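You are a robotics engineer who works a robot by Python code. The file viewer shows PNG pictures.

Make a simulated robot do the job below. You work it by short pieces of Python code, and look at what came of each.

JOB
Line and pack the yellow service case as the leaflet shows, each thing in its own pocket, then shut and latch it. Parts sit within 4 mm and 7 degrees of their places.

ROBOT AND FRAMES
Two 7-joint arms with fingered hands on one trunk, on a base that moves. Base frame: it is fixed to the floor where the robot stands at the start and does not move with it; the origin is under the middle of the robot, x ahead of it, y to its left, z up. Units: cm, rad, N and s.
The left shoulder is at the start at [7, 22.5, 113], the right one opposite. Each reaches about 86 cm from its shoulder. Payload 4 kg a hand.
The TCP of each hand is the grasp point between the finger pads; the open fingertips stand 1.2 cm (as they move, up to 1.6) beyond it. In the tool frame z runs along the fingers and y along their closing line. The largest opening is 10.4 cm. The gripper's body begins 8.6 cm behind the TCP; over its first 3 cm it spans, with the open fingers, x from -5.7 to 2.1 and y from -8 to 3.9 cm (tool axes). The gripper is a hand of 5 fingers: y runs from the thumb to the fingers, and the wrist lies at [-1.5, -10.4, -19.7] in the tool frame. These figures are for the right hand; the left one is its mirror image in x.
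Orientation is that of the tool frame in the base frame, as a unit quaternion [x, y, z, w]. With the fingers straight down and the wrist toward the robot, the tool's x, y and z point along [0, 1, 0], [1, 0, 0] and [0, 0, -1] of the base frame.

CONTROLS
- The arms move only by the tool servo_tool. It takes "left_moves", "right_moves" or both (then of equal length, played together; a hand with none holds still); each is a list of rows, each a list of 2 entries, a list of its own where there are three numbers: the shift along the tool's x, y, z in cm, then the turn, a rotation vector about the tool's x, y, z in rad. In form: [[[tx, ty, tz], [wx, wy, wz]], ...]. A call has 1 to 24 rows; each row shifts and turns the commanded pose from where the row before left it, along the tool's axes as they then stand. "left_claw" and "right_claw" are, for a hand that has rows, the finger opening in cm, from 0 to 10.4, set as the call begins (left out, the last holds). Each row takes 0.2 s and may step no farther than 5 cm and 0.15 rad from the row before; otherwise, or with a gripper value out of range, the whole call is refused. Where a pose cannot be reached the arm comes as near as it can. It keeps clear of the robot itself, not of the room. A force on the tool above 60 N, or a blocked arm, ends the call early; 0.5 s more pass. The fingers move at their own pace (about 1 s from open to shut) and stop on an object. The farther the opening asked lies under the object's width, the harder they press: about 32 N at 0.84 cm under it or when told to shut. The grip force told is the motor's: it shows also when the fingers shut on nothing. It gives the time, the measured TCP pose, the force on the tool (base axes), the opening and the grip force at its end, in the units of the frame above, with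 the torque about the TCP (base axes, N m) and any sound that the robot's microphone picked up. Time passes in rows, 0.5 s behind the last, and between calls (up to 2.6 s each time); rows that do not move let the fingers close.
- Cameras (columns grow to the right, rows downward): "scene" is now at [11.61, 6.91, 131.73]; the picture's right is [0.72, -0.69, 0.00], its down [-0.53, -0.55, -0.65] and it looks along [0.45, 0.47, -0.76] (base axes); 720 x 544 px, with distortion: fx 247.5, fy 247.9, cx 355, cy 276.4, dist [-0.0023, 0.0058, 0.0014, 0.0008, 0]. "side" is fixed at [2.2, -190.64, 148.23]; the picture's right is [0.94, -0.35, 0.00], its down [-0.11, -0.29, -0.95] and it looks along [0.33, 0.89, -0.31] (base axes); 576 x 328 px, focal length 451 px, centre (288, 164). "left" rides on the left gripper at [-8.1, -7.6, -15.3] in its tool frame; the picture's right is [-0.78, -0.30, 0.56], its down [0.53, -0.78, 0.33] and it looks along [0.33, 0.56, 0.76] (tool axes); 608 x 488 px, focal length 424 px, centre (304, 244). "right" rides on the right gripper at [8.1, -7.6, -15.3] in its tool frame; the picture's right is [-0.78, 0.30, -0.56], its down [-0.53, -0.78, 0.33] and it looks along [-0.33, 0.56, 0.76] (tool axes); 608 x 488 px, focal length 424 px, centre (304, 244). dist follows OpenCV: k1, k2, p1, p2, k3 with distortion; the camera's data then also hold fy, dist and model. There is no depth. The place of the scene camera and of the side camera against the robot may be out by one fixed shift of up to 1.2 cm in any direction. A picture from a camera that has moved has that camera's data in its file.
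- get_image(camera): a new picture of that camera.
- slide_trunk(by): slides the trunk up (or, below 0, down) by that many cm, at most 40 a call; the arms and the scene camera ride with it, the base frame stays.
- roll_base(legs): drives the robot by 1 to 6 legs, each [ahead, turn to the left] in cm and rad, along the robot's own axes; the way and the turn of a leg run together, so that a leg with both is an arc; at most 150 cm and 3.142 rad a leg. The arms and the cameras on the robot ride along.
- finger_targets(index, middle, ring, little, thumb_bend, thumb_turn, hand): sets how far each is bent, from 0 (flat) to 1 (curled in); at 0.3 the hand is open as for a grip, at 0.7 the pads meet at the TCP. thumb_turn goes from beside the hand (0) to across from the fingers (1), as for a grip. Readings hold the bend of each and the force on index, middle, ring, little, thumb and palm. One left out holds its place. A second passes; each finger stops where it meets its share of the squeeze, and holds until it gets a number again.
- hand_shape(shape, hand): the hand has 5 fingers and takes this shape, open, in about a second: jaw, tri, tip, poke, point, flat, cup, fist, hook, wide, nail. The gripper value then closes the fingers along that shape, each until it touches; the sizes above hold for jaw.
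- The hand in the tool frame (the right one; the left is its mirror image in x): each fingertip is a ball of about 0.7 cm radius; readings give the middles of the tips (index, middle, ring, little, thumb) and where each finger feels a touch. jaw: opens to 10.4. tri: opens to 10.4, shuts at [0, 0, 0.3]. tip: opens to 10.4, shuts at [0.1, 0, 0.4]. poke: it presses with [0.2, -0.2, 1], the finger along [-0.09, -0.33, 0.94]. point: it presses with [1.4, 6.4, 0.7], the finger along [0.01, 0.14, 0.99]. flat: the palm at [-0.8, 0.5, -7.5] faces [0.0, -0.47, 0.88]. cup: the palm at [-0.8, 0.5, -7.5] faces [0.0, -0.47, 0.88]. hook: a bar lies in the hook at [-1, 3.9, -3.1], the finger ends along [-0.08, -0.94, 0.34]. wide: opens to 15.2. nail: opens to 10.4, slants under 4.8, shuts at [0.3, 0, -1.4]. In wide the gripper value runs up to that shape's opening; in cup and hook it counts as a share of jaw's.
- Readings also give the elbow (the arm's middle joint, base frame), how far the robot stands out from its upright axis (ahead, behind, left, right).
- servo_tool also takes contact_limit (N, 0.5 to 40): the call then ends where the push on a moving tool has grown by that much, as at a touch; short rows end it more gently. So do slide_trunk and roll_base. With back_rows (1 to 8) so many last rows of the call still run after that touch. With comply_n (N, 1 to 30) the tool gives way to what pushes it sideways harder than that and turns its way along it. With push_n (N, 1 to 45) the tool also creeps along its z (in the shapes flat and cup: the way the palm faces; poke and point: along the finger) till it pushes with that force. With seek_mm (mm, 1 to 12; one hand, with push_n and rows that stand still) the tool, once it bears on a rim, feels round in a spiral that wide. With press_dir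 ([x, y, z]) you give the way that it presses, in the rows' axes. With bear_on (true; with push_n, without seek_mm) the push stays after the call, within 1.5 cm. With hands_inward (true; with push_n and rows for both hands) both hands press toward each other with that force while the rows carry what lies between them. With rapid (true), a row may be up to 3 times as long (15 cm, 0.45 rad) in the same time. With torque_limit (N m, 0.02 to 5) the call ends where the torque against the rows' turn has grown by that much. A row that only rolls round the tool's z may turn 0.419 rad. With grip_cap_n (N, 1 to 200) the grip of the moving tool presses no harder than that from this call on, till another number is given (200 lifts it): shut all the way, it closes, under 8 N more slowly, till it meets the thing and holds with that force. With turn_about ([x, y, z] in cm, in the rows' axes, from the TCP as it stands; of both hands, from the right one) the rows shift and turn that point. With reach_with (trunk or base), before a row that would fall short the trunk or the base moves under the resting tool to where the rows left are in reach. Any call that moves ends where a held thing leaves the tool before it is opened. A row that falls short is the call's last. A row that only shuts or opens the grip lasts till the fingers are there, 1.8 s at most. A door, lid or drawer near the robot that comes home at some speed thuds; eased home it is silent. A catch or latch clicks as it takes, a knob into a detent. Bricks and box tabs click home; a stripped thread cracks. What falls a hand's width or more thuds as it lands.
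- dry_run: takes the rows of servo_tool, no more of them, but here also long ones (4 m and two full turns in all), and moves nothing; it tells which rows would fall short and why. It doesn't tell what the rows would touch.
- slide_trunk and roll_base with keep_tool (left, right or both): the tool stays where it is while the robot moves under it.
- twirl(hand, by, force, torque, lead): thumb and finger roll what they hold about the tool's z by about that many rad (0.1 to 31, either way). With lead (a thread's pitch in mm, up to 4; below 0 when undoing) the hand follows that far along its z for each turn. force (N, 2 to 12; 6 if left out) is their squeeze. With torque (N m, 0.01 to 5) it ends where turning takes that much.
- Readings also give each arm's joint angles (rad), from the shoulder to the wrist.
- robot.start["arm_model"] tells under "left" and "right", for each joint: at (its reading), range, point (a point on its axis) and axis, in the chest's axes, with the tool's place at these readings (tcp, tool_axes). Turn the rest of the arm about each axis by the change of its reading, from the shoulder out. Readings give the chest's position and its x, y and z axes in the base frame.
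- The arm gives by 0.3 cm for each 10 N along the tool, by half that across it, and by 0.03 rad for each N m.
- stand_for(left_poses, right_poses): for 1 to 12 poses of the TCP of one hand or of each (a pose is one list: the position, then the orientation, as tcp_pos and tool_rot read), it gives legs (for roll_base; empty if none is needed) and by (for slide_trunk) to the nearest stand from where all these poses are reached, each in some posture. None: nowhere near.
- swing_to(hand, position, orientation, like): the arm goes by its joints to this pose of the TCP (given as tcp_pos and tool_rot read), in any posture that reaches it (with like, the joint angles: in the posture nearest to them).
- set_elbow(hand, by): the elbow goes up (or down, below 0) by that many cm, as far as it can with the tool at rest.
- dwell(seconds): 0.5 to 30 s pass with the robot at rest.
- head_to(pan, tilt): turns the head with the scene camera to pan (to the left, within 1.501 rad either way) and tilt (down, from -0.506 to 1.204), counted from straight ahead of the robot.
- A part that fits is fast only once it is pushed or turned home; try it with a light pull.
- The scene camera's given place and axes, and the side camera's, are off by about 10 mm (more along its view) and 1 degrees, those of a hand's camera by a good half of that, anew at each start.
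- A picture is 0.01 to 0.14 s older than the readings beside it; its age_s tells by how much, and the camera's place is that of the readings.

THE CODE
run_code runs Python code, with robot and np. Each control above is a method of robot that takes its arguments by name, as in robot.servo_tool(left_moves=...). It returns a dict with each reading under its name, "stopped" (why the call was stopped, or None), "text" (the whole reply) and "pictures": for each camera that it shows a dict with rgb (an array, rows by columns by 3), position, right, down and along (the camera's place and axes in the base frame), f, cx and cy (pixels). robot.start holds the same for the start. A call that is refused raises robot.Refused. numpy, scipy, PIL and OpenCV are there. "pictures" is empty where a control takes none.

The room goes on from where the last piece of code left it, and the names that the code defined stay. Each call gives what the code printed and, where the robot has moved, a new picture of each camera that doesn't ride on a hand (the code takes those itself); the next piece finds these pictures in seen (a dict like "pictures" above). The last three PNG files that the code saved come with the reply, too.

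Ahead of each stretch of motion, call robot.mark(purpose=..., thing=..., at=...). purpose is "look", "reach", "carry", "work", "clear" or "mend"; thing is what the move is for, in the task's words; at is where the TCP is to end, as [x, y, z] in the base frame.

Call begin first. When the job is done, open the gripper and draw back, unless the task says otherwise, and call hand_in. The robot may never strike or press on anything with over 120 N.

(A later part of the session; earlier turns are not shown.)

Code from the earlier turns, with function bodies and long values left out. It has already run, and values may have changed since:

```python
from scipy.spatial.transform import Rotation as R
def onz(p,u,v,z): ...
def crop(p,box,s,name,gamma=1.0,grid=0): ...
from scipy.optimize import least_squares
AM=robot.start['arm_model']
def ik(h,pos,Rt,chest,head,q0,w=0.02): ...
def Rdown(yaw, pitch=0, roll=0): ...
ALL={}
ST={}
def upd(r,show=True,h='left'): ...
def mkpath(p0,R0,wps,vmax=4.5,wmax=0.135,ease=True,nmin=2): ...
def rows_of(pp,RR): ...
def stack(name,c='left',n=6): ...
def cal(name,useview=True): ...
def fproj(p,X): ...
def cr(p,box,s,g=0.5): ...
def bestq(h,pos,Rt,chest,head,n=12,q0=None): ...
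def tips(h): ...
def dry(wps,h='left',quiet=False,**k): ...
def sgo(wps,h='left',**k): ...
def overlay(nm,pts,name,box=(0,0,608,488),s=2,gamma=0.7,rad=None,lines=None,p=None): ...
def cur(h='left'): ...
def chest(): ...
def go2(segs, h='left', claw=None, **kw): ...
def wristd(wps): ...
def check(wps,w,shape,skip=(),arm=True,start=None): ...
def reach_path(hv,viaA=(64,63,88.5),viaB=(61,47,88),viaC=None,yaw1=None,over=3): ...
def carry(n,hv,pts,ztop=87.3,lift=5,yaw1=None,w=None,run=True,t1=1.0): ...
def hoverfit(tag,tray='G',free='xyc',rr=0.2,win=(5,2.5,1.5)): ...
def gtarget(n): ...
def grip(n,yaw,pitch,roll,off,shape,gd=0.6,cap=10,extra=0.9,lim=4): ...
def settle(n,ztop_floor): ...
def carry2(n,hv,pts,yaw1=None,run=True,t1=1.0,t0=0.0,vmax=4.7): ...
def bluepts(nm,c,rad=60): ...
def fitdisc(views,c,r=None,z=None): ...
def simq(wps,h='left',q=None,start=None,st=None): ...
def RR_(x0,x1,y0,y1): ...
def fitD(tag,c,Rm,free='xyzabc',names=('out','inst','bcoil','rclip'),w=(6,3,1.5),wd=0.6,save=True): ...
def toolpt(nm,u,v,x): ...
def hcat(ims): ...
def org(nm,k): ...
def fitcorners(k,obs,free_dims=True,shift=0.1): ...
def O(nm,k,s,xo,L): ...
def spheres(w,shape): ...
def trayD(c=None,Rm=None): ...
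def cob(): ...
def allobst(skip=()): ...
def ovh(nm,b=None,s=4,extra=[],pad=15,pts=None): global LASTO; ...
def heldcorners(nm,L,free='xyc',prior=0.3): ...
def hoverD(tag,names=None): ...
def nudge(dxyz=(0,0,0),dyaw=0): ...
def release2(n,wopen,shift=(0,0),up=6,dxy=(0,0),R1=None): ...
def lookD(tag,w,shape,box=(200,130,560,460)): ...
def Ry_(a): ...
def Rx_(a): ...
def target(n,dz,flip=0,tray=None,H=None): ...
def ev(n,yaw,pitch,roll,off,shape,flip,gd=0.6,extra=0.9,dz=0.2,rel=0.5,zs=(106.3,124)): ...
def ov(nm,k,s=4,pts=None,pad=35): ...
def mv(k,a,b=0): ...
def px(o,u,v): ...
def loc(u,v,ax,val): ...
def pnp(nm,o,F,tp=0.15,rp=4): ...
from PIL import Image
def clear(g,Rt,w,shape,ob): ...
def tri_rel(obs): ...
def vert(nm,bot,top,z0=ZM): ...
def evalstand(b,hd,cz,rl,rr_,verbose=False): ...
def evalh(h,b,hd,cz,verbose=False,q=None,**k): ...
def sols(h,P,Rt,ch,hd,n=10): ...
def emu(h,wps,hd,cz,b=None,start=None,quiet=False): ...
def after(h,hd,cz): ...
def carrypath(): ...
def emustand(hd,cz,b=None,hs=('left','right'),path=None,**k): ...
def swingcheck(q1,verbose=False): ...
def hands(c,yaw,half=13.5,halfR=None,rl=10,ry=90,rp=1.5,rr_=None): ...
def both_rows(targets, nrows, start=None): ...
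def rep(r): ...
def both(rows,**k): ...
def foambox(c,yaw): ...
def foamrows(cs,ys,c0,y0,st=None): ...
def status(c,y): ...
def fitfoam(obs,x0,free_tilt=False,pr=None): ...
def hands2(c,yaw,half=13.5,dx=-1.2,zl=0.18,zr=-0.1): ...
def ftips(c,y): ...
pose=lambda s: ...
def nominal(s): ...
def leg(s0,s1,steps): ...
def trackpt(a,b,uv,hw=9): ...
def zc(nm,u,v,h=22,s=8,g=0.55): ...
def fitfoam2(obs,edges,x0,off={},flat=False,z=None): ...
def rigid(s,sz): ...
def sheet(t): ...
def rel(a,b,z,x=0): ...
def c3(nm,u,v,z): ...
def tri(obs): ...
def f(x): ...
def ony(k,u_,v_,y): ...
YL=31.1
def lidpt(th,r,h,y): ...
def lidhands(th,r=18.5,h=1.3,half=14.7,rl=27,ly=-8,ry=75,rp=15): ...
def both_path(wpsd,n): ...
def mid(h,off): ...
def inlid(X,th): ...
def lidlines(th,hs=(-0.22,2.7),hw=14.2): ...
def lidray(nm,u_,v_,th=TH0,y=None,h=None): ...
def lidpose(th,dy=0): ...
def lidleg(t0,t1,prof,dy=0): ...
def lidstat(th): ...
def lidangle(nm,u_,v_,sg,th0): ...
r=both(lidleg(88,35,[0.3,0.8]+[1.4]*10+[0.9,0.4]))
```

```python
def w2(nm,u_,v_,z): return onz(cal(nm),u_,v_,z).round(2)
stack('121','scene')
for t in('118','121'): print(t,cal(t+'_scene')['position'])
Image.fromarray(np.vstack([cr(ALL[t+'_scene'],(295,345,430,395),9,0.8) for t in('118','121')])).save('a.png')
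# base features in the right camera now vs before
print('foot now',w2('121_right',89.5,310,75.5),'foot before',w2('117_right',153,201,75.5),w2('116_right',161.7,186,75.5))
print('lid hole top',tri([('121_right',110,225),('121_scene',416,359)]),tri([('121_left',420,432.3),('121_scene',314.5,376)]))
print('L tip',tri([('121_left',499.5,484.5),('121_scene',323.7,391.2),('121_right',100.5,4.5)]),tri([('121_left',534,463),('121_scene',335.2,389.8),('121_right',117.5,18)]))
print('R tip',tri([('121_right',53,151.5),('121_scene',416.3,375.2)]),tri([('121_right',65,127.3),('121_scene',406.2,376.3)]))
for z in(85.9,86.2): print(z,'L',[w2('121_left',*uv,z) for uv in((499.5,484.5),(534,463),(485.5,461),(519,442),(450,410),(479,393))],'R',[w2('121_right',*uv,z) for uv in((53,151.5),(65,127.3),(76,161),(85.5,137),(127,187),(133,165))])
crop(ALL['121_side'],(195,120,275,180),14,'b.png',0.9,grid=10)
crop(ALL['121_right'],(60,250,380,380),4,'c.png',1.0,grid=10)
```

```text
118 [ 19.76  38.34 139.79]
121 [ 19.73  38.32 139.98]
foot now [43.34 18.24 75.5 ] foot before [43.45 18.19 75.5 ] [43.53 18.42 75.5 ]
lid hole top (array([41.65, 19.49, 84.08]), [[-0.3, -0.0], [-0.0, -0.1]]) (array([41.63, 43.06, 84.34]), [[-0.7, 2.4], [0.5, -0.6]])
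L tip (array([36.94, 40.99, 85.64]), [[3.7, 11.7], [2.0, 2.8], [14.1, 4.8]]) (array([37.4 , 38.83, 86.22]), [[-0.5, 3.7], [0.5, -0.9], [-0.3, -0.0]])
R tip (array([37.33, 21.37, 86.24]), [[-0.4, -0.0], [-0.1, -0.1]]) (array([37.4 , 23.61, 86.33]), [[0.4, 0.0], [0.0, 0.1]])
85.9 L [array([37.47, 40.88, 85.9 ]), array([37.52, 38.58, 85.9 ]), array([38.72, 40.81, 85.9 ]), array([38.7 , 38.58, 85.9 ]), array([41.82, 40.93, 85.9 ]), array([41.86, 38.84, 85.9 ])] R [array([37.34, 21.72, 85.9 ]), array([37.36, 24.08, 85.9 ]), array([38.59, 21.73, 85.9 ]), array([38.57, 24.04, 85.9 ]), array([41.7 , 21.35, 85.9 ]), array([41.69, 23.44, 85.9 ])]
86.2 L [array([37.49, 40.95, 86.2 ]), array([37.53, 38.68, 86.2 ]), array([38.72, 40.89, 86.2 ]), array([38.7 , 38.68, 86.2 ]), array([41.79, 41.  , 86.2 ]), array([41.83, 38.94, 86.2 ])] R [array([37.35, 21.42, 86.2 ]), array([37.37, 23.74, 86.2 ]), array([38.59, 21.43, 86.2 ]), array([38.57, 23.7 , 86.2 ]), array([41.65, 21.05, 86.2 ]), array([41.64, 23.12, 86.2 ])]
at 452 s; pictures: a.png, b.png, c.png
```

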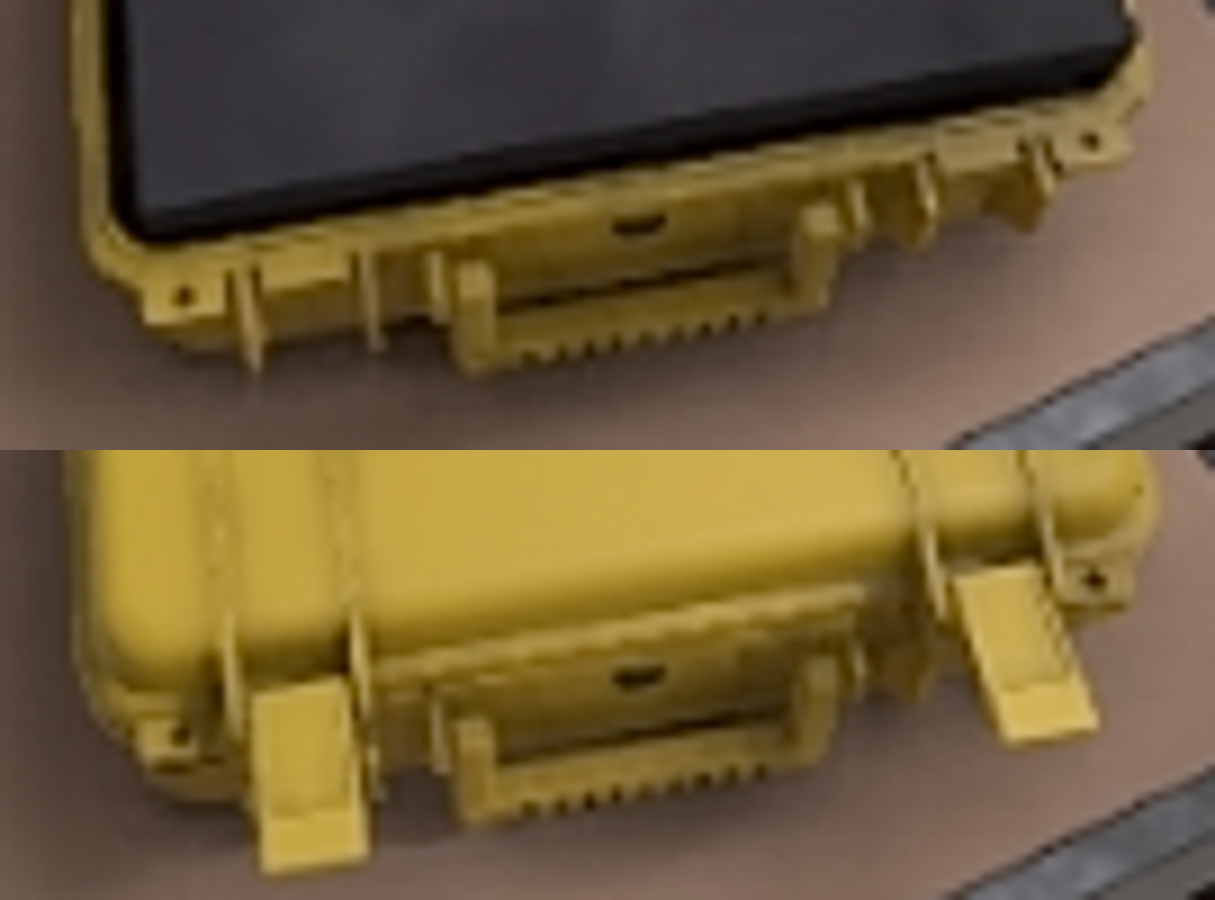

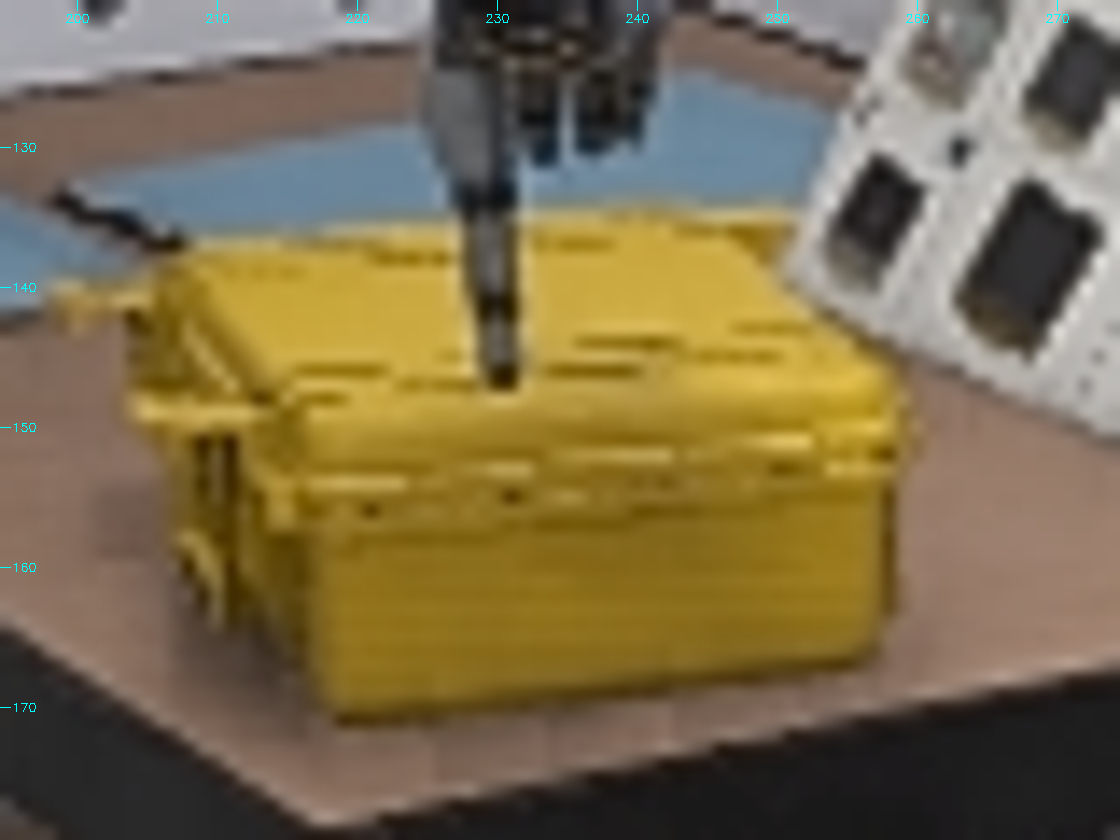

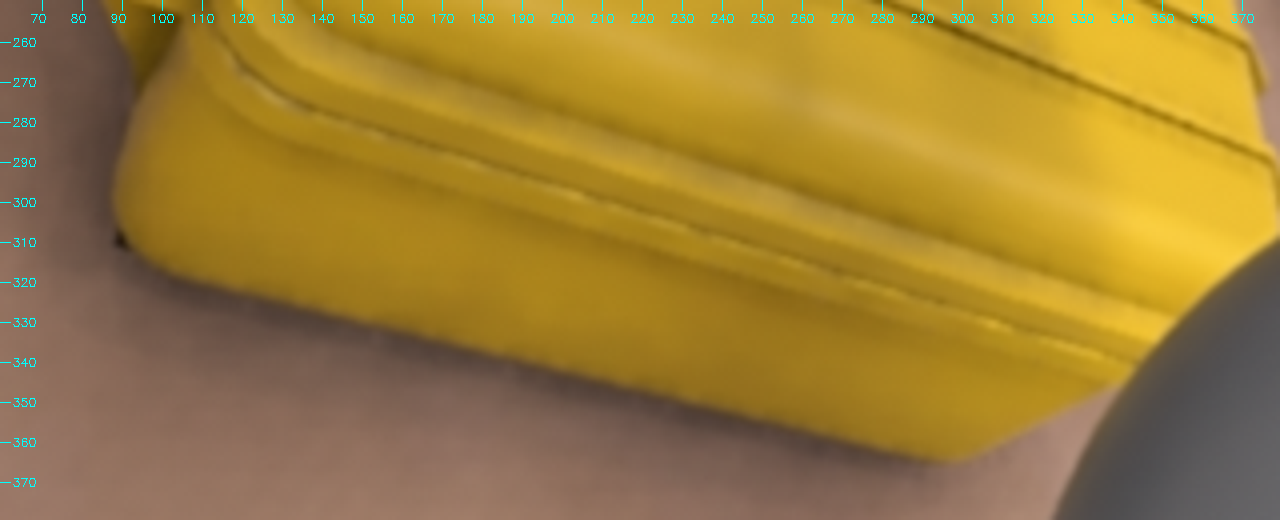

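```python
for c in ['scene','left','right']:
    stack('122',c)
crop(ALL['122_scene'],(270,240,460,420),5,'a.png')
crop(ALL['122_left'],(0,0,608,488),1.5,'b.png')
crop(ALL['122_right'],(0,0,608,488),1.5,'c.png')
print(cur('left'),cur('right'))
import inspect
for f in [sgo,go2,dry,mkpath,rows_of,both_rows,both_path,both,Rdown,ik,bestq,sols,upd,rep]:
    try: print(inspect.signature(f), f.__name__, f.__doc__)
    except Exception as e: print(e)
```

```text
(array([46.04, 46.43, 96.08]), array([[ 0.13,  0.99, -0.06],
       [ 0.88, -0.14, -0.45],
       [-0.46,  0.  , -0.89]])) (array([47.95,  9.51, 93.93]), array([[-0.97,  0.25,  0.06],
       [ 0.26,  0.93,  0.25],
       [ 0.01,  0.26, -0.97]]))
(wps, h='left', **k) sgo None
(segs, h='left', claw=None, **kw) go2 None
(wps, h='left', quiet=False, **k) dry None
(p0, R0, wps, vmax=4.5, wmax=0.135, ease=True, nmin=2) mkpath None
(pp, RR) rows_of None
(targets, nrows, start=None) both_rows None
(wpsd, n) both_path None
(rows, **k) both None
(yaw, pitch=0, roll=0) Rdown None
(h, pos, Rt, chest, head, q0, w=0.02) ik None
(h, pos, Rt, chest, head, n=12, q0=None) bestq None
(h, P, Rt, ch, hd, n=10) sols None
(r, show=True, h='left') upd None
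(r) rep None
at 452 s; pictures: a.png, b.png, c.png
```

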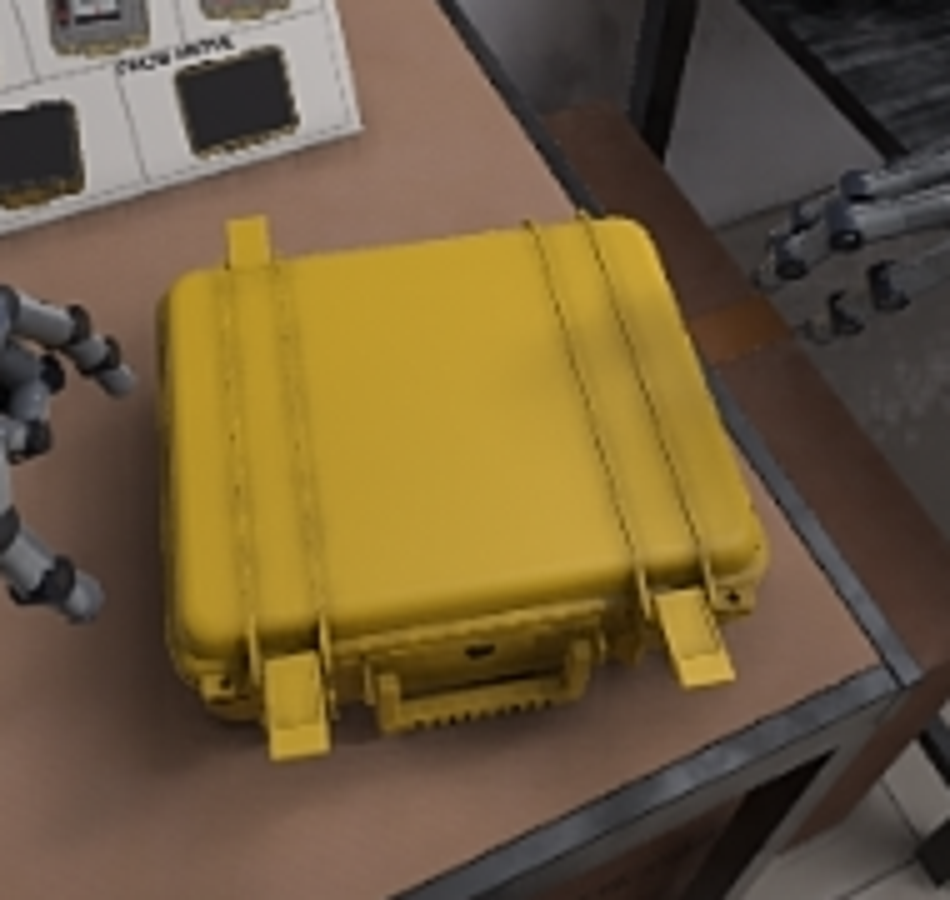

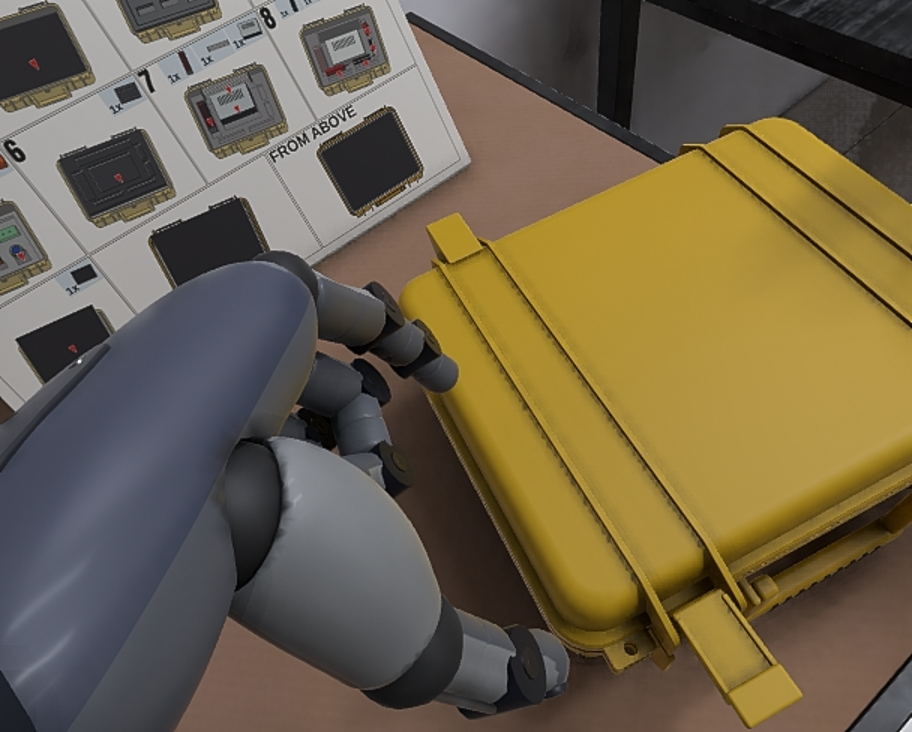

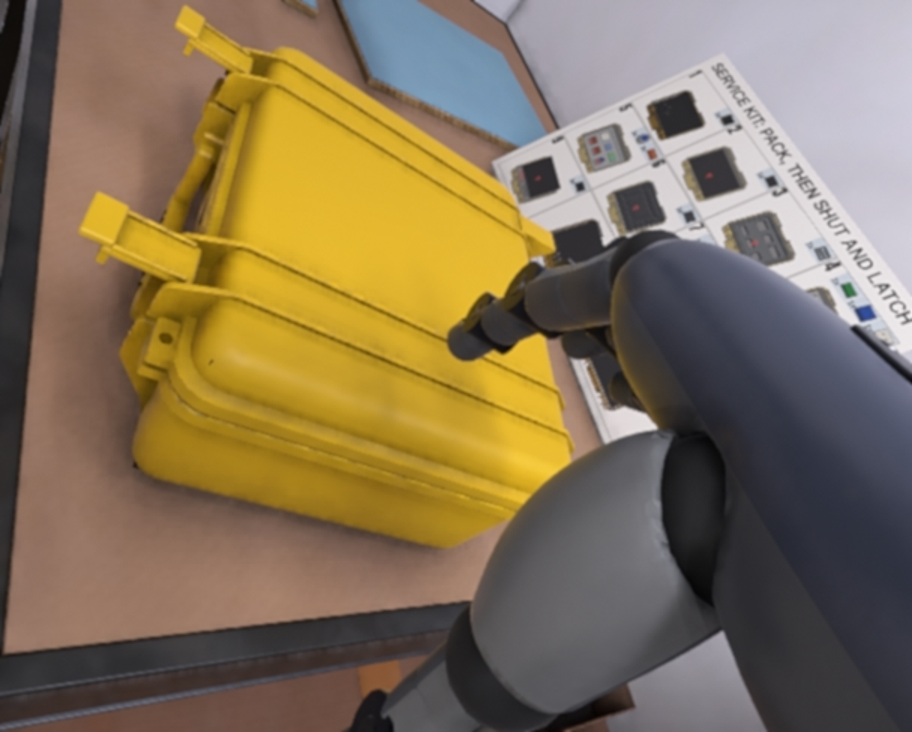

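```python
print({k:(v if not isinstance(v,(dict,)) else '...') for k,v in ST.items() if k not in ('pictures','text')})
print(ST.get('text','')[:3000])
print(chest())
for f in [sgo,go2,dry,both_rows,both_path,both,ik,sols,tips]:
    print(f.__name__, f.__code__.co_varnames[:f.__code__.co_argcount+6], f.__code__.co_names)
```

```text
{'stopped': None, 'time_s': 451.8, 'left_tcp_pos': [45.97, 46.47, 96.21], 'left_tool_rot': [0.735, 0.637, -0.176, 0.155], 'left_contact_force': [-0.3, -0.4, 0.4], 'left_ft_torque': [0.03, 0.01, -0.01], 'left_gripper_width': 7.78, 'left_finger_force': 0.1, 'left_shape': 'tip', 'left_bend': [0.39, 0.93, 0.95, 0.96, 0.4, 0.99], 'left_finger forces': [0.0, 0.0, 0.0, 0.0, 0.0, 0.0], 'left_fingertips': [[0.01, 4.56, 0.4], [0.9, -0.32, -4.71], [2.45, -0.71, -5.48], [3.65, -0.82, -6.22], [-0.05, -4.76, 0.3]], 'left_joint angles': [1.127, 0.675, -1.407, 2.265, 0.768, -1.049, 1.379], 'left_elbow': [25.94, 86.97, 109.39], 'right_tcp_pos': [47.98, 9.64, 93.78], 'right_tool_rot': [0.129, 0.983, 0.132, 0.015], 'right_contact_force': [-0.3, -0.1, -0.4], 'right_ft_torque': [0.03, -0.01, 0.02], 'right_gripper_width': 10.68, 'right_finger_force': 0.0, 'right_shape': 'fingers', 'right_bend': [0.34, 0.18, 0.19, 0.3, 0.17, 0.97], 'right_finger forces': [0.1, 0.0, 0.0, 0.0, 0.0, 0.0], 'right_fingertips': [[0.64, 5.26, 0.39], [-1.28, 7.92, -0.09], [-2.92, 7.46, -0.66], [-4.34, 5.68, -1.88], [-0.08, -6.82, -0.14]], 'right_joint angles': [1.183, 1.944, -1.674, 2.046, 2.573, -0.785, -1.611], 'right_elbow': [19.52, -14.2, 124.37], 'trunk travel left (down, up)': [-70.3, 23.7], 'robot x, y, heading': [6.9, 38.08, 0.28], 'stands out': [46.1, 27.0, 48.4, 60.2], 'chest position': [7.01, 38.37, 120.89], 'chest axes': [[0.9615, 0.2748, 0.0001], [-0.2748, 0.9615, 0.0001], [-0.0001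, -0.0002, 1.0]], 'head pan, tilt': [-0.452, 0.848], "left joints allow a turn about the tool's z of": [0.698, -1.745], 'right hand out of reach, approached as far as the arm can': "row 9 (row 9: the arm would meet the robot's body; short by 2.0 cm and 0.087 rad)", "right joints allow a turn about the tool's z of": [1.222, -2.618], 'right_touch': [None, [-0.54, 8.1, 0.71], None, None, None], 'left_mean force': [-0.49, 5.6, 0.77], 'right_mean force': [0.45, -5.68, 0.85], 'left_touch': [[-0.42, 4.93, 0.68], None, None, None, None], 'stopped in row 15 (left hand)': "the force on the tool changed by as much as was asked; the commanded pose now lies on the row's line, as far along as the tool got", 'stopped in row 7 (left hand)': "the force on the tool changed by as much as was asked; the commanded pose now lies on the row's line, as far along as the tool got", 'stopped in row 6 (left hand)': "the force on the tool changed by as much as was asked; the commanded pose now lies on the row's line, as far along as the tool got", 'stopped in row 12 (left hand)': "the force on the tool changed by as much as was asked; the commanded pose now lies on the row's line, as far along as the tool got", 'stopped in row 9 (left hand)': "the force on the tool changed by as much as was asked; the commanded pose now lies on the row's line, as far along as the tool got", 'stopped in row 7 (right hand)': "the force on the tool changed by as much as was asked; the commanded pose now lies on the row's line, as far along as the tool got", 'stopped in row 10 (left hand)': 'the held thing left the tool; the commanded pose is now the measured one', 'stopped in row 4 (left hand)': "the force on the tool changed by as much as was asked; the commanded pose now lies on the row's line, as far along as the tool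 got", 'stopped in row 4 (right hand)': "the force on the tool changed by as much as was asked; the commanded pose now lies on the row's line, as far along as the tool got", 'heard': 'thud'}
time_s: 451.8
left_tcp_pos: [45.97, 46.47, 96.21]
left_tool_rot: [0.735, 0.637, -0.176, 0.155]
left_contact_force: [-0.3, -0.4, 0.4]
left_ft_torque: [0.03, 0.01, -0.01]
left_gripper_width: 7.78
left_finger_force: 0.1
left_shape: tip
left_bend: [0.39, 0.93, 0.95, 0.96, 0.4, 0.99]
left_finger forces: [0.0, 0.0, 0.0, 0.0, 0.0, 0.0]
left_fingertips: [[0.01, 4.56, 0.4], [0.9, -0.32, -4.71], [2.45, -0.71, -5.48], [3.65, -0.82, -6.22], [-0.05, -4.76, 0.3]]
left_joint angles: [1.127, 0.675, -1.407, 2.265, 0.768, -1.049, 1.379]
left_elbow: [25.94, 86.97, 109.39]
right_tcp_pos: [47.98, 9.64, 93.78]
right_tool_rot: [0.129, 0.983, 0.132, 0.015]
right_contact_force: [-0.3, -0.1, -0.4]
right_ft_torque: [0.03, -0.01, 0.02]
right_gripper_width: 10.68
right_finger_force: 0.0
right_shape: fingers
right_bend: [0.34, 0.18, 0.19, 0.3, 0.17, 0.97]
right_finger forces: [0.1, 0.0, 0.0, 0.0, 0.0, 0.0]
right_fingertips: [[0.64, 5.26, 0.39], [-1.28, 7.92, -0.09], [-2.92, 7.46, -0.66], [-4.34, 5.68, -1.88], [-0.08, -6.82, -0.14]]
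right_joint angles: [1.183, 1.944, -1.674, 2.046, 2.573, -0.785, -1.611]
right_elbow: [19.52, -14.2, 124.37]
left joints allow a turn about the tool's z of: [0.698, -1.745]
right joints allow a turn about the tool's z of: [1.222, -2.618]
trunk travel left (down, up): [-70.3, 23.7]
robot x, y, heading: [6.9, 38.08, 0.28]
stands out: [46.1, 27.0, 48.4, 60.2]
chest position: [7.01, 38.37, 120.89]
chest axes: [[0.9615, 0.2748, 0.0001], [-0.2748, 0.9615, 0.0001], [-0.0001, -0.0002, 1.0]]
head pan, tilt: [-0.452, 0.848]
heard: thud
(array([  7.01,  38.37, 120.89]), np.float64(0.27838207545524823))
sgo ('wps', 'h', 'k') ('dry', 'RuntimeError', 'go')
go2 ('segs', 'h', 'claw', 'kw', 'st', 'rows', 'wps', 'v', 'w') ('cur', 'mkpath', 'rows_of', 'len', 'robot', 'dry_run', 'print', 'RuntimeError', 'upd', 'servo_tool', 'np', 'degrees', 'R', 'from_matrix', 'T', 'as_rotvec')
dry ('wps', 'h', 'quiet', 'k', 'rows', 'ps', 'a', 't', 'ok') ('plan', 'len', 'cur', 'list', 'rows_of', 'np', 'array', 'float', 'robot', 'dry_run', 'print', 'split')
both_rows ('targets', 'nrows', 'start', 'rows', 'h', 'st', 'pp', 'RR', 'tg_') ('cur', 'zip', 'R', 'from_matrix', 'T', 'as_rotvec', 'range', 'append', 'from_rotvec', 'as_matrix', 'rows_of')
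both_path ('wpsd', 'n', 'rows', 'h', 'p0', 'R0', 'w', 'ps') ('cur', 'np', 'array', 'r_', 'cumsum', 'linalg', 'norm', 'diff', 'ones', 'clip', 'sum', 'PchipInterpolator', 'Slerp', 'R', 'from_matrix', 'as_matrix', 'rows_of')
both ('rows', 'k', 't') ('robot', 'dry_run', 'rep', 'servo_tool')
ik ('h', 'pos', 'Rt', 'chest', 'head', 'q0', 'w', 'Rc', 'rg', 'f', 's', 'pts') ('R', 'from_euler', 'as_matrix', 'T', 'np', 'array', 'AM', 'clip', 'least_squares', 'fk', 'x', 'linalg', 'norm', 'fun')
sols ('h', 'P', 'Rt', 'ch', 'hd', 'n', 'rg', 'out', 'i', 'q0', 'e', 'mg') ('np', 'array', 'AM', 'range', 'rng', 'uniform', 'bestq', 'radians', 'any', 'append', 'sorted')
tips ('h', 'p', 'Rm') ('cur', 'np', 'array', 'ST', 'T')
at 452 s; pictures: none, as the robot has not moved
```

```python
ch,hd=chest()
qL=np.array(ST['left_joint angles']); qR=np.array(ST['right_joint angles'])
o=ik('left',cur('left')[0],cur('left')[1],ch,hd,qL)
print(o)
print([ (j['range']) for j in AM['left']['joints']] if 'joints' in AM['left'] else AM['left'].keys())
print([ (j['range']) for j in AM['right']['joints']] if 'joints' in AM['right'] else AM['right'].keys())
```

```text
(array([ 1.13,  0.67, -1.41,  2.27,  0.77, -1.05,  1.38]), np.float64(1.4484282285953884e-07), array([[  9.48,  55.17, 120.9 ],
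       [  7.55,  61.91, 120.9 ],
       [ 12.58,  69.77, 117.6 ],
       [ 25.93,  86.98, 109.66],
       [ 30.74,  78.1 , 110.24],
       [ 37.08,  58.17, 112.89],
       [ 40.1 ,  55.71, 109.  ]]))
dict_keys(['at', 'range', 'point', 'axis', 'slides', 'tcp', 'tool_axes'])
dict_keys(['at', 'range', 'point', 'axis', 'slides', 'tcp', 'tool_axes'])
at 452 s; pictures: none, as the robot has not moved
```

```python
print(np.round(AM['left']['range'],2)); print(np.round(AM['right']['range'],2))
TT=np.array([0,-6.0,0.2])
PV=np.array([41.45,85.3])
def ballC(th,y,r=3.25,off=1.6):
    t=np.radians(th)
    u=np.array([-np.cos(t),-np.sin(t)]); n=np.array([-np.sin(t),np.cos(t)])
    c=PV+r*u+off*n
    return np.array([c[0],y,c[1]])
nn=np.array([.970,.243]); mm=np.array([-.243,.970])
for yaw,pit,rol in [(-15,35,0),(-30,35,0),(-30,40,0),(-45,40,0),(-30,35,-10),(-45,35,10),(-45,35,15),(-20,40,-15)]:
    Rt=Rdown(yaw,pit,rol)
    q=qL.copy(); s=f'{yaw,pit,rol} z={Rt[:,2]}\n'
    for y in (39.85,22.45):
        for th in (0,90):
            P=ballC(th,y)-Rt@TT
            q,e,pts=ik('left',P,Rt,ch,hd,q)
            s+=f'   y{y} th{th} e={e:.3f} q={q} elb={pts[3]} wr={pts[5]}\n'
    print(s)
for yaw,pit in [(45,0),(60,0),(75,0),(90,0)]:
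    for P in ([54,30,87.6],[57,32,87.6]):
        q,e,pts=ik('right',np.array(P),Rdown(yaw,pit,0),ch,hd,qR)
        print(yaw,P,round(e,3),q,pts[3],pts[5])
```

```text
[[-1.15  2.97]
 [-0.4   2.57]
 [-2.57  2.57]
 [ 0.03  2.51]
 [-2.86  2.86]
 [-2.01  2.01]
 [-3.    3.  ]]
[[-1.15  2.97]
 [-0.4   2.57]
 [-2.57  2.57]
 [ 0.03  2.51]
 [-2.86  2.86]
 [-2.01  2.01]
 [-3.    3.  ]]
(-15, 35, 0) z=[ 0.55 -0.15 -0.82]
   y39.85 th0 e=0.000 q=[ 0.83  0.3  -1.85  2.26 -0.52 -1.51  1.44] elb=[27.86 75.97 98.93] wr=[ 24.02  45.2  100.67]
   y39.85 th90 e=0.000 q=[ 0.8   0.31 -1.89  2.11 -0.59 -1.39  1.54] elb=[27.02 76.13 98.28] wr=[25.67 45.2  95.82]
   y22.45 th0 e=0.000 q=[ 0.7  -0.24 -1.82  1.8  -0.51 -1.59  1.38] elb=[29.36 58.09 96.35] wr=[ 24.02  27.8  100.67]
   y22.45 th90 e=0.000 q=[ 0.67 -0.21 -1.86  1.66 -0.55 -1.47  1.48] elb=[28.7  58.71 95.69] wr=[25.67 27.8  95.82]

(-30, 35, 0) z=[ 0.5  -0.29 -0.82]
   y39.85 th0 e=0.000 q=[ 0.79  0.44 -1.74  2.28 -0.46 -1.12  1.29] elb=[24.82 79.69 99.02] wr=[ 25.89  48.69 100.67]
   y39.85 th90 e=0.000 q=[ 0.74  0.44 -1.76  2.12 -0.56 -0.99  1.38] elb=[23.76 79.44 98.03] wr=[27.54 48.69 95.82]
   y22.45 th0 e=0.000 q=[ 0.66 -0.12 -1.73  1.88 -0.46 -1.27  1.21] elb=[28.17 61.75 95.06] wr=[ 25.89  31.29 100.67]
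   y22.45 th90 e=0.000 q=[ 0.64 -0.09 -1.76  1.74 -0.53 -1.14  1.31] elb=[27.4  62.32 94.46] wr=[27.54 31.29 95.82]

(-30, 40, 0) z=[ 0.56 -0.32 -0.77]
   y39.85 th0 e=0.000 q=[ 0.73  0.48 -1.74  2.28 -0.61 -1.07  1.34] elb=[23.   80.24 98.14] wr=[24.9  49.26 99.3 ]
   y39.85 th90 e=0.000 q=[ 0.69  0.47 -1.75  2.12 -0.72 -0.95  1.45] elb=[22.09 79.87 97.26] wr=[26.55 49.26 94.45]
   y22.45 th0 e=0.000 q=[ 0.6  -0.08 -1.74  1.89 -0.6  -1.22  1.23] elb=[26.46 62.38 93.78] wr=[24.9  31.86 99.3 ]
   y22.45 th90 e=0.000 q=[ 0.59 -0.06 -1.76  1.74 -0.68 -1.1   1.35] elb=[25.79 62.89 93.34] wr=[26.55 31.86 94.45]

(-45, 40, 0) z=[ 0.45 -0.45 -0.77]
   y39.85 th0 e=0.000 q=[ 0.65  0.58 -1.56  2.26 -0.39 -0.65  1.09] elb=[19.9  82.4  98.09] wr=[27.79 52.38 99.3 ]
   y39.85 th90 e=0.000 q=[ 0.56  0.55 -1.52  2.09 -0.51 -0.5   1.15] elb=[18.23 81.29 96.34] wr=[29.44 52.38 94.45]
   y22.45 th0 e=0.000 q=[ 0.55  0.01 -1.6   1.92 -0.42 -0.86  0.98] elb=[24.51 65.15 92.71] wr=[27.79 34.98 99.31]
   y22.45 th90 e=0.000 q=[ 0.5   0.03 -1.59  1.77 -0.53 -0.71  1.06] elb=[23.06 65.27 91.9 ] wr=[29.44 34.98 94.45]

(-30, 35, -10) z=[ 0.4  -0.43 -0.81]
   y39.85 th0 e=0.000 q=[ 0.69  0.54 -1.58  2.27 -0.35 -0.83  1.26] elb=[21.26 81.79 98.32] wr=[ 27.89  51.51 100.21]
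   y39.85 th90 e=0.000 q=[ 0.62  0.53 -1.57  2.1  -0.45 -0.69  1.32] elb=[19.93 81.   96.92] wr=[29.54 51.51 95.36]
   y22.45 th0 e=0.000 q=[ 0.58 -0.02 -1.62  1.91 -0.4  -1.03  1.17] elb=[25.67 64.31 93.35] wr=[ 27.89  34.1  100.21]
   y22.45 th90 e=0.000 q=[ 0.55 -0.   -1.63  1.77 -0.49 -0.88  1.26] elb=[24.59 64.65 92.7 ] wr=[29.54 34.11 95.36]

(-45, 35, 10) z=[ 0.52 -0.28 -0.81]
   y39.85 th0 e=0.000 q=[ 0.82  0.45 -1.76  2.28 -0.43 -1.01  1.13] elb=[25.37 80.13 99.84] wr=[ 26.15  49.09 100.64]
   y39.85 th90 e=0.000 q=[ 0.76  0.45 -1.77  2.12 -0.54 -0.88  1.21] elb=[24.13 79.81 98.59] wr=[27.8  49.09 95.79]
   y22.45 th0 e=0.000 q=[ 0.7  -0.11 -1.75  1.89 -0.41 -1.17  1.04] elb=[28.93 62.23 95.68] wr=[ 26.15  31.69 100.64]
   y22.45 th90 e=0.000 q=[ 0.67 -0.09 -1.78  1.75 -0.5  -1.04  1.14] elb=[27.99 62.74 94.92] wr=[27.8  31.69 95.79]

(-45, 35, 15) z=[ 0.57 -0.21 -0.79]
   y39.85 th0 e=0.000 q=[ 0.85  0.4  -1.83  2.28 -0.49 -1.14  1.14] elb=[26.82 78.78 99.99] wr=[ 25.03  47.77 100.43]
   y39.85 th90 e=0.000 q=[ 0.81  0.4  -1.85  2.12 -0.6  -1.02  1.24] elb=[25.76 78.63 98.95] wr=[26.68 47.77 95.58]
   y22.45 th0 e=0.000 q=[ 0.72 -0.16 -1.8   1.86 -0.46 -1.27  1.05] elb=[29.57 60.81 96.26] wr=[ 25.03  30.37 100.43]
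   y22.45 th90 e=0.000 q=[ 0.69 -0.14 -1.84  1.72 -0.53 -1.15  1.15] elb=[28.77 61.36 95.55] wr=[26.68 30.37 95.58]

(-20, 40, -15) z=[ 0.49 -0.46 -0.74]
   y39.85 th0 e=0.000 q=[ 0.6   0.56 -1.59  2.27 -0.61 -0.87  1.46] elb=[18.99 81.62 96.95] wr=[25.86 51.37 98.49]
   y39.85 th90 e=0.000 q=[ 0.55  0.54 -1.58  2.1  -0.74 -0.75  1.57] elb=[17.95 80.84 95.88] wr=[27.51 51.37 93.64]
   y22.45 th0 e=0.000 q=[ 0.5  -0.   -1.63  1.91 -0.64 -1.06  1.33] elb=[23.14 64.19 91.84] wr=[25.86 33.97 98.49]
   y22.45 th90 e=0.000 q=[ 0.48  0.01 -1.64  1.76 -0.73 -0.93  1.45] elb=[22.42 64.54 91.49] wr=[27.51 33.97 93.64]

45 [54, 30, 87.6] 0.0 [ 0.82  1.21 -1.24  2.26  0.74 -0.9   0.69] [ 38.07  -7.58 112.17] [ 47.67  21.55 107.32]
45 [57, 32, 87.6] 0.0 [ 0.87  1.11 -1.23  2.15  0.79 -0.93  0.64] [ 40.19  -5.47 110.85] [ 50.67  23.55 107.32]
60 [54, 30, 87.6] 0.0 [ 0.97  1.24 -1.38  2.18  1.02 -0.74  0.28] [ 38.54  -7.82 114.11] [ 50.07  20.2  107.32]
60 [57, 32, 87.6] 0.0 [ 1.03  1.14 -1.39  2.08  1.07 -0.77  0.25] [ 40.87  -5.75 113.17] [ 53.07  22.2  107.32]
75 [54, 30, 87.6] 0.0 [ 1.19  1.23 -1.6   2.09  1.38 -0.67 -0.19] [ 39.79  -7.33 116.03] [ 52.74  19.52 107.33]
75 [57, 32, 87.6] 0.0 [ 1.25  1.13 -1.63  1.98  1.44 -0.67 -0.22] [ 42.3   -5.16 115.81] [ 55.74  21.52 107.33]
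90 [54, 30, 87.6] 0.0 [ 1.35  1.18 -1.76  2.    1.73 -0.7  -0.67] [ 41.43  -6.23 117.44] [ 55.5   19.55 107.33]
90 [57, 32, 87.6] 0.0 [ 1.41  1.08 -1.81  1.88  1.81 -0.69 -0.71] [ 43.96  -3.84 117.74] [ 58.5   21.55 107.33]
at 452 s; pictures: none, as the robot has not moved
```

```python
def seg(a,b,n,r0,r1=None):
    r1=r0 if r1 is None else r1
    a=np.array(a,float);b=np.array(b,float)
    return [np.r_[a+(b-a)*t, r0+(r1-r0)*t] for t in np.linspace(0,1,n)]
def handmodel(h,op=10.4,curl=False):
    S=[]; yt=op/2+0.75
    for k,(xt,xm,zt) in enumerate([(0.6,1.3,0.3),(-1.1,-0.8,0.4),(-2.8,-2.9,0),(-4.3,-4.8,-1.9)]):
        mcp=[xm,2.7,-9]
        if curl and k>0:
            S+=seg(mcp,[xt,3.1,-4.5],4,1.1)+seg([xt,3.1,-4.5],[xt,0.8,-2.3],3,1.0)+seg([xt,0.8,-2.3],[xt,-0.6,-5],3,0.8)
        else:
            pip=[xt,min(6.4,yt*0.5+3.4),-4.5+min(zt,0)*0.5]
            S+=seg(mcp,pip,4,1.2,1.0)+seg(pip,[xt,yt,zt],4,1.0,0.75)
    S+=seg([0,-yt,0.25],[0,-5.6,-5],5,0.8,1.3)+seg([0,-5.6,-5],[0,-5.5,-9.5],3,1.3,2.3)
    for x in (-3.7,0.1):
        S+=seg([x,1.9,-10],[x,-6,-11],4,2.1)
        S+=seg([x,1.9,-10],[-1.5+(x+1.8)*0.5,-10.4,-19.7],6,2.1,3.5)
    S+=seg([8.1,-7.6,-15.3],[0,-10,-18.5],4,3.0,2.0)
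    S=np.array(S)
    if h=='left': S[:,0]*=-1
    return S
def place(S,P,Rt): return np.c_[S[:,:3]@Rt.T+P,S[:,3]]
def gap(A,B):
    return (np.linalg.norm(A[:,None,:3]-B[None,:,:3],axis=2)-A[:,None,3]-B[None,:,3]).min()
SL=handmodel('left',10.4,True); SR=handmodel('right',6,False)
def pokerS(y,Rt):
    return np.vstack([place(SL,ballC(th,y)+[0,0,dz]-Rt@TT,Rt) for th,dz in [(0,1.2),(45,0),(90,0)]])
res=[]
PK={}
for yl,yr,pit in [(-15,-30,42),(-15,-40,42),(-25,-25,42),(-10,-20,45),(-30,-30,45),(-20,-45,45)]:
    PK[(yl,yr,pit)]=np.vstack([pokerS(39.85,Rdown(yl,pit,0)),pokerS(22.45,Rdown(yr,pit,0)),place(SL,ballC(0,31)+[-2,0,1.2]-Rdown((yl+yr)/2,pit,0)@TT,Rdown((yl+yr)/2,pit,0))])
for x in (52,55,58):
  for y in (28,31,34):
    for yaw in (45,75,90,105):
      for rol in (0,-12,12):
        Rt=Rdown(yaw,0,rol); P=np.array([x,y,87.6])
        B=place(SR,P,Rt)
        for k,A in PK.items():
            res.append((round(gap(A,B),1),x,y,yaw,rol,k))
res.sort(key=lambda r:-r[0])
for x in (52,55,58):
    for rol in (0,-12,12):
        for r_ in [r for r in res if r[1]==x and r[4]==rol][:3]: print(r_)
print(Rdown(90,0,12))
```

```text
(np.float64(1.7), 52, 34, 105, 0, (-30, -30, 45))
(np.float64(1.6), 52, 34, 105, 0, (-25, -25, 42))
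(np.float64(1.3), 52, 28, 105, 0, (-20, -45, 45))
(np.float64(-0.9), 52, 31, 105, -12, (-20, -45, 45))
(np.float64(-1.0), 52, 34, 105, -12, (-10, -20, 45))
(np.float64(-1.1), 52, 31, 105, -12, (-15, -40, 42))
(np.float64(3.5), 52, 28, 105, 12, (-10, -20, 45))
(np.float64(3.4), 52, 31, 90, 12, (-30, -30, 45))
(np.float64(3.4), 52, 34, 90, 12, (-30, -30, 45))
(np.float64(4.0), 55, 28, 105, 0, (-20, -45, 45))
(np.float64(3.8), 55, 34, 105, 0, (-30, -30, 45))
(np.float64(3.7), 55, 31, 105, 0, (-20, -45, 45))
(np.float64(0.9), 55, 34, 105, -12, (-10, -20, 45))
(np.float64(0.7), 55, 31, 105, -12, (-15, -40, 42))
(np.float64(0.7), 55, 31, 105, -12, (-20, -45, 45))
(np.float64(5.9), 55, 28, 105, 12, (-10, -20, 45))
(np.float64(5.8), 55, 34, 105, 12, (-30, -30, 45))
(np.float64(5.7), 55, 28, 90, 12, (-20, -45, 45))
(np.float64(6.7), 58, 28, 105, 0, (-20, -45, 45))
(np.float64(6.3), 58, 34, 105, 0, (-10, -20, 45))
(np.float64(6.3), 58, 34, 105, 0, (-30, -30, 45))
(np.float64(3.2), 58, 28, 105, -12, (-20, -45, 45))
(np.float64(3.0), 58, 34, 105, -12, (-10, -20, 45))
(np.float64(2.9), 58, 31, 105, -12, (-20, -45, 45))
(np.float64(8.6), 58, 34, 105, 12, (-30, -30, 45))
(np.float64(8.5), 58, 28, 105, 12, (-30, -30, 45))
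(np.float64(8.4), 58, 28, 105, 12, (-10, -20, 45))
[[-0.98  0.   -0.21]
 [ 0.    1.    0.  ]
 [ 0.21  0.   -0.98]]
at 452 s; pictures: none, as the robot has not moved
```

```python
RH=Rdown(92,3,12); PH=np.array([55.5,30.0,87.9])
print(ik('right',PH,RH,ch,hd,qR)[:2], ik('right',PH,RH,ch,hd,qR)[2][[3,5]])
B=place(SR,PH,RH)
tipsR=np.array([[0.6,3.7,0.38],[-1.1,3.7,0.42],[-2.75,3.8,0.0],[-4.25,3.7,-1.5],[0,-3.8,0.3]])@RH.T+PH
print(tipsR)
for y in (39.85,22.45):
    for yaw in (-20,-30,-40,-45):
        for pit in (42,45):
            Rt=Rdown(yaw,pit,0); A=pokerS(y,Rt)
            F=place(SL,ballC(90,y)-Rt@TT,Rt); F=F[F[:,0]+F[:,3]>42.0]
            print(y,yaw,pit,'gap',round(gap(A,B),1),'low over lid',round((F[:,2]-F[:,3]).min(),2))
```

```text
(array([ 1.41,  1.09, -1.82,  1.75,  2.17, -0.84, -0.97]), np.float64(4.132028336455632e-05)) [[ 43.77  -4.04 117.75]
 [ 61.46  18.78 106.31]]
[[54.71 33.68 87.85]
 [56.36 33.76 87.45]
 [58.05 33.92 87.53]
 [59.84 33.82 88.68]
 [55.57 26.22 87.41]]
39.85 -20 42 gap 5.7 low over lid 87.46
39.85 -20 45 gap 6.2 low over lid 87.63
39.85 -30 42 gap 6.2 low over lid 87.46
39.85 -30 45 gap 6.6 low over lid 87.63
39.85 -40 42 gap 7.1 low over lid 87.46
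39.85 -40 45 gap 7.5 low over lid 87.63
39.85 -45 42 gap 7.7 low over lid 87.46
39.85 -45 45 gap 8.1 low over lid 87.63
22.45 -20 42 gap 4.7 low over lid 87.46
22.45 -20 45 gap 5.0 low over lid 87.63
22.45 -30 42 gap 5.3 low over lid 87.46
22.45 -30 45 gap 5.6 low over lid 87.63
22.45 -40 42 gap 5.9 low over lid 87.46
22.45 -40 45 gap 6.1 low over lid 87.63
22.45 -45 42 gap 5.7 low over lid 87.46
22.45 -45 45 gap 5.9 low over lid 87.63
at 452 s; pictures: none, as the robot has not moved
```

```python
RL1=Rdown(-25,44,0); RL2=Rdown(-42,44,0)
def tp(c,Rt): return np.array(c,float)-Rt@TT
p0,R0=cur('left')
seq=[(tp(ballC(0,39.85)+[0,0,1.5],RL1),RL1),(tp(ballC(45,39.85),RL1),RL1),(tp(ballC(90,39.85),RL1),RL1),
     (tp([37.5,39.0,83.5],RL1),RL1),(tp([37.0,31,88.5],Rdown(-34,44,0)),Rdown(-34,44,0)),
     (tp(ballC(0,22.45)+[0,0,1.5],RL2),RL2),(tp(ballC(45,22.45),RL2),RL2),(tp(ballC(90,22.45),RL2),RL2),(tp([36.5,24,84],RL2),RL2)]
rows=rows_of([p0]+[s[0] for s in seq],[R0]+[s[1] for s in seq])
print(len(rows))
print(robot.dry_run(left_moves=rows)['text'][:1500])
p0,R0=cur('right')
rows=rows_of([p0,PH+[0,0,3],PH],[R0,RH,RH])
print(robot.dry_run(right_moves=rows)['text'][:1500])
```

```text
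9
every row is in reach
left fingertips at the last pose, as now bent (base frame): [[42.3, 18.8, 91.1], [37.6, 24.2, 91.3], [38.1, 26.0, 91.7], [38.5, 27.2, 92.1], [37.2, 23.4, 84.7]]
every row is in reach
right fingertips at the last pose, as now bent (base frame): [[54.6, 35.4, 87.9], [56.4, 38.1, 88.1], [58.2, 37.7, 88.2], [59.9, 35.9, 89.1], [55.8, 23.3, 87.7]]
at 452 s; pictures: scene, side
```

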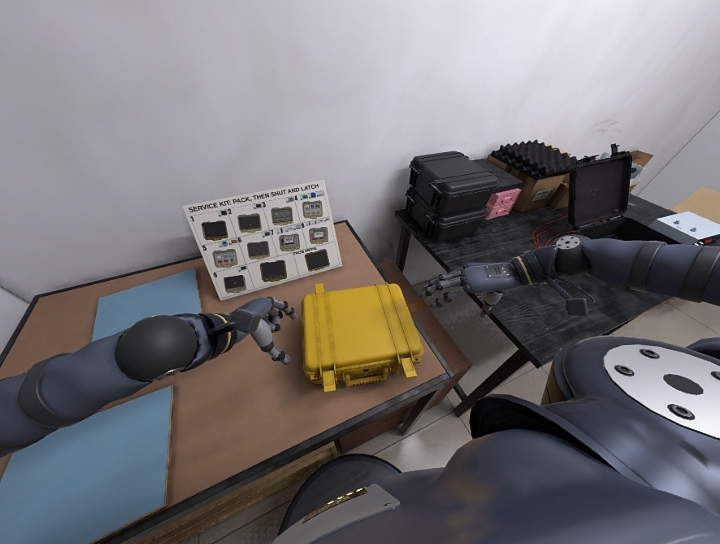

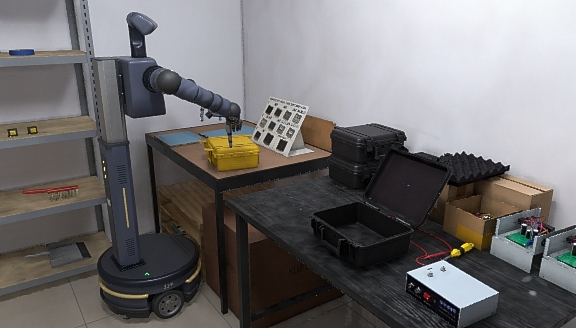

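```python
from scipy.spatial.transform import Slerp
def midR(A,B,t): return Slerp([0,1],R.from_matrix([A,B]))(t).as_matrix()
pR,RR0=cur('right'); pL,RL0=cur('left')
PLpre=tp(ballC(0,39.85)+[0,0,1.5],RL1)
rows=both_path({'right':[(np.array([52.8,22.5,92.8]),midR(RR0,RH,0.6)),(PH+[0,0,1.3],RH)],
                'left':[((pL+PLpre)/2+[0,0,0.6],midR(RL0,RL1,0.55)),(PLpre,RL1)]},12)
print(type(rows), rows.keys() if isinstance(rows,dict) else len(rows))
for k,v in rows.items():
    a=np.array(v); print(k,np.linalg.norm(a[:,0],axis=1).round(2),np.linalg.norm(a[:,1],axis=1).round(3))
print(PLpre)
```

```text
<class 'dict'> dict_keys(['left_moves', 'right_moves'])
left_moves [0.48 0.95 0.94 0.94 0.93 0.92 0.93 0.93 0.94 0.95 0.72 0.33] [0.05 0.1  0.1  0.1  0.1  0.09 0.07 0.07 0.07 0.07 0.05 0.03]
right_moves [1.12 2.21 2.17 2.14 2.12 2.09 2.06 2.07 2.13 2.19 1.66 0.77] [0.02 0.04 0.04 0.04 0.04 0.04 0.04 0.04 0.04 0.04 0.03 0.01]
[41.99 38.08 92.71]
at 452 s; pictures: none, as the robot has not moved
```

```python
robot.mark(purpose='reach',thing='left latch of the yellow service case',at=[float(v) for v in PLpre])
r=robot.servo_tool(**rows,left_claw=10.4,right_claw=6.0,grip_cap_n=200)
upd(r,False); rep(r)
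print(r['left_fingertips'],r['right_fingertips'],r['left_shape'],r['right_shape'])
print(tips('left'));print(tips('right'))
for c in ['scene','left','right']:
    stack('123',c)
crop(ALL['123_scene'],(250,210,480,430),4,'a.png')
crop(ALL['123_left'],(0,0,608,488),1.6,'b.png')
crop(ALL['123_right'],(0,0,608,488),1.5,'c.png')
```

```text
t 454.7 stop None
  left [41.89, 38.16, 92.53] F [-0.3, -0.1, -0.2] ff [0.0, 0.0, 0.0, 0.0, 0.1, 0.0] elb [24.03, 79.3, 98.04]
  right [55.52, 30.14, 89.18] F [-0.3, -0.2, 0.1] ff [0.0, 0.1, 0.1, 0.0, 0.0, 0.0] elb [42.34, -5.02, 114.34]
[[0.02, 5.69, 0.32], [0.9, -0.32, -4.71], [2.45, -0.71, -5.48], [3.65, -0.82, -6.22], [-0.01, -5.92, 0.23]] [[0.55, 3.72, 0.43], [-1.06, 3.69, 0.4], [-2.67, 3.81, -0.06], [-4.28, 4.04, -1.33], [-0.06, -3.81, 0.25]] tip jaw
[[45.81 36.17 96.26]
 [39.08 40.26 95.73]
 [38.99 42.01 96.02]
 [38.96 43.34 96.48]
 [38.13 39.7  88.29]]
[[54.78 33.74 89.12]
 [56.36 33.78 88.82]
 [58.02 33.95 88.94]
 [59.85 34.18 89.86]
 [55.65 26.24 88.76]]
at 455 s; pictures: scene, side, a.png, b.png, c.png
```

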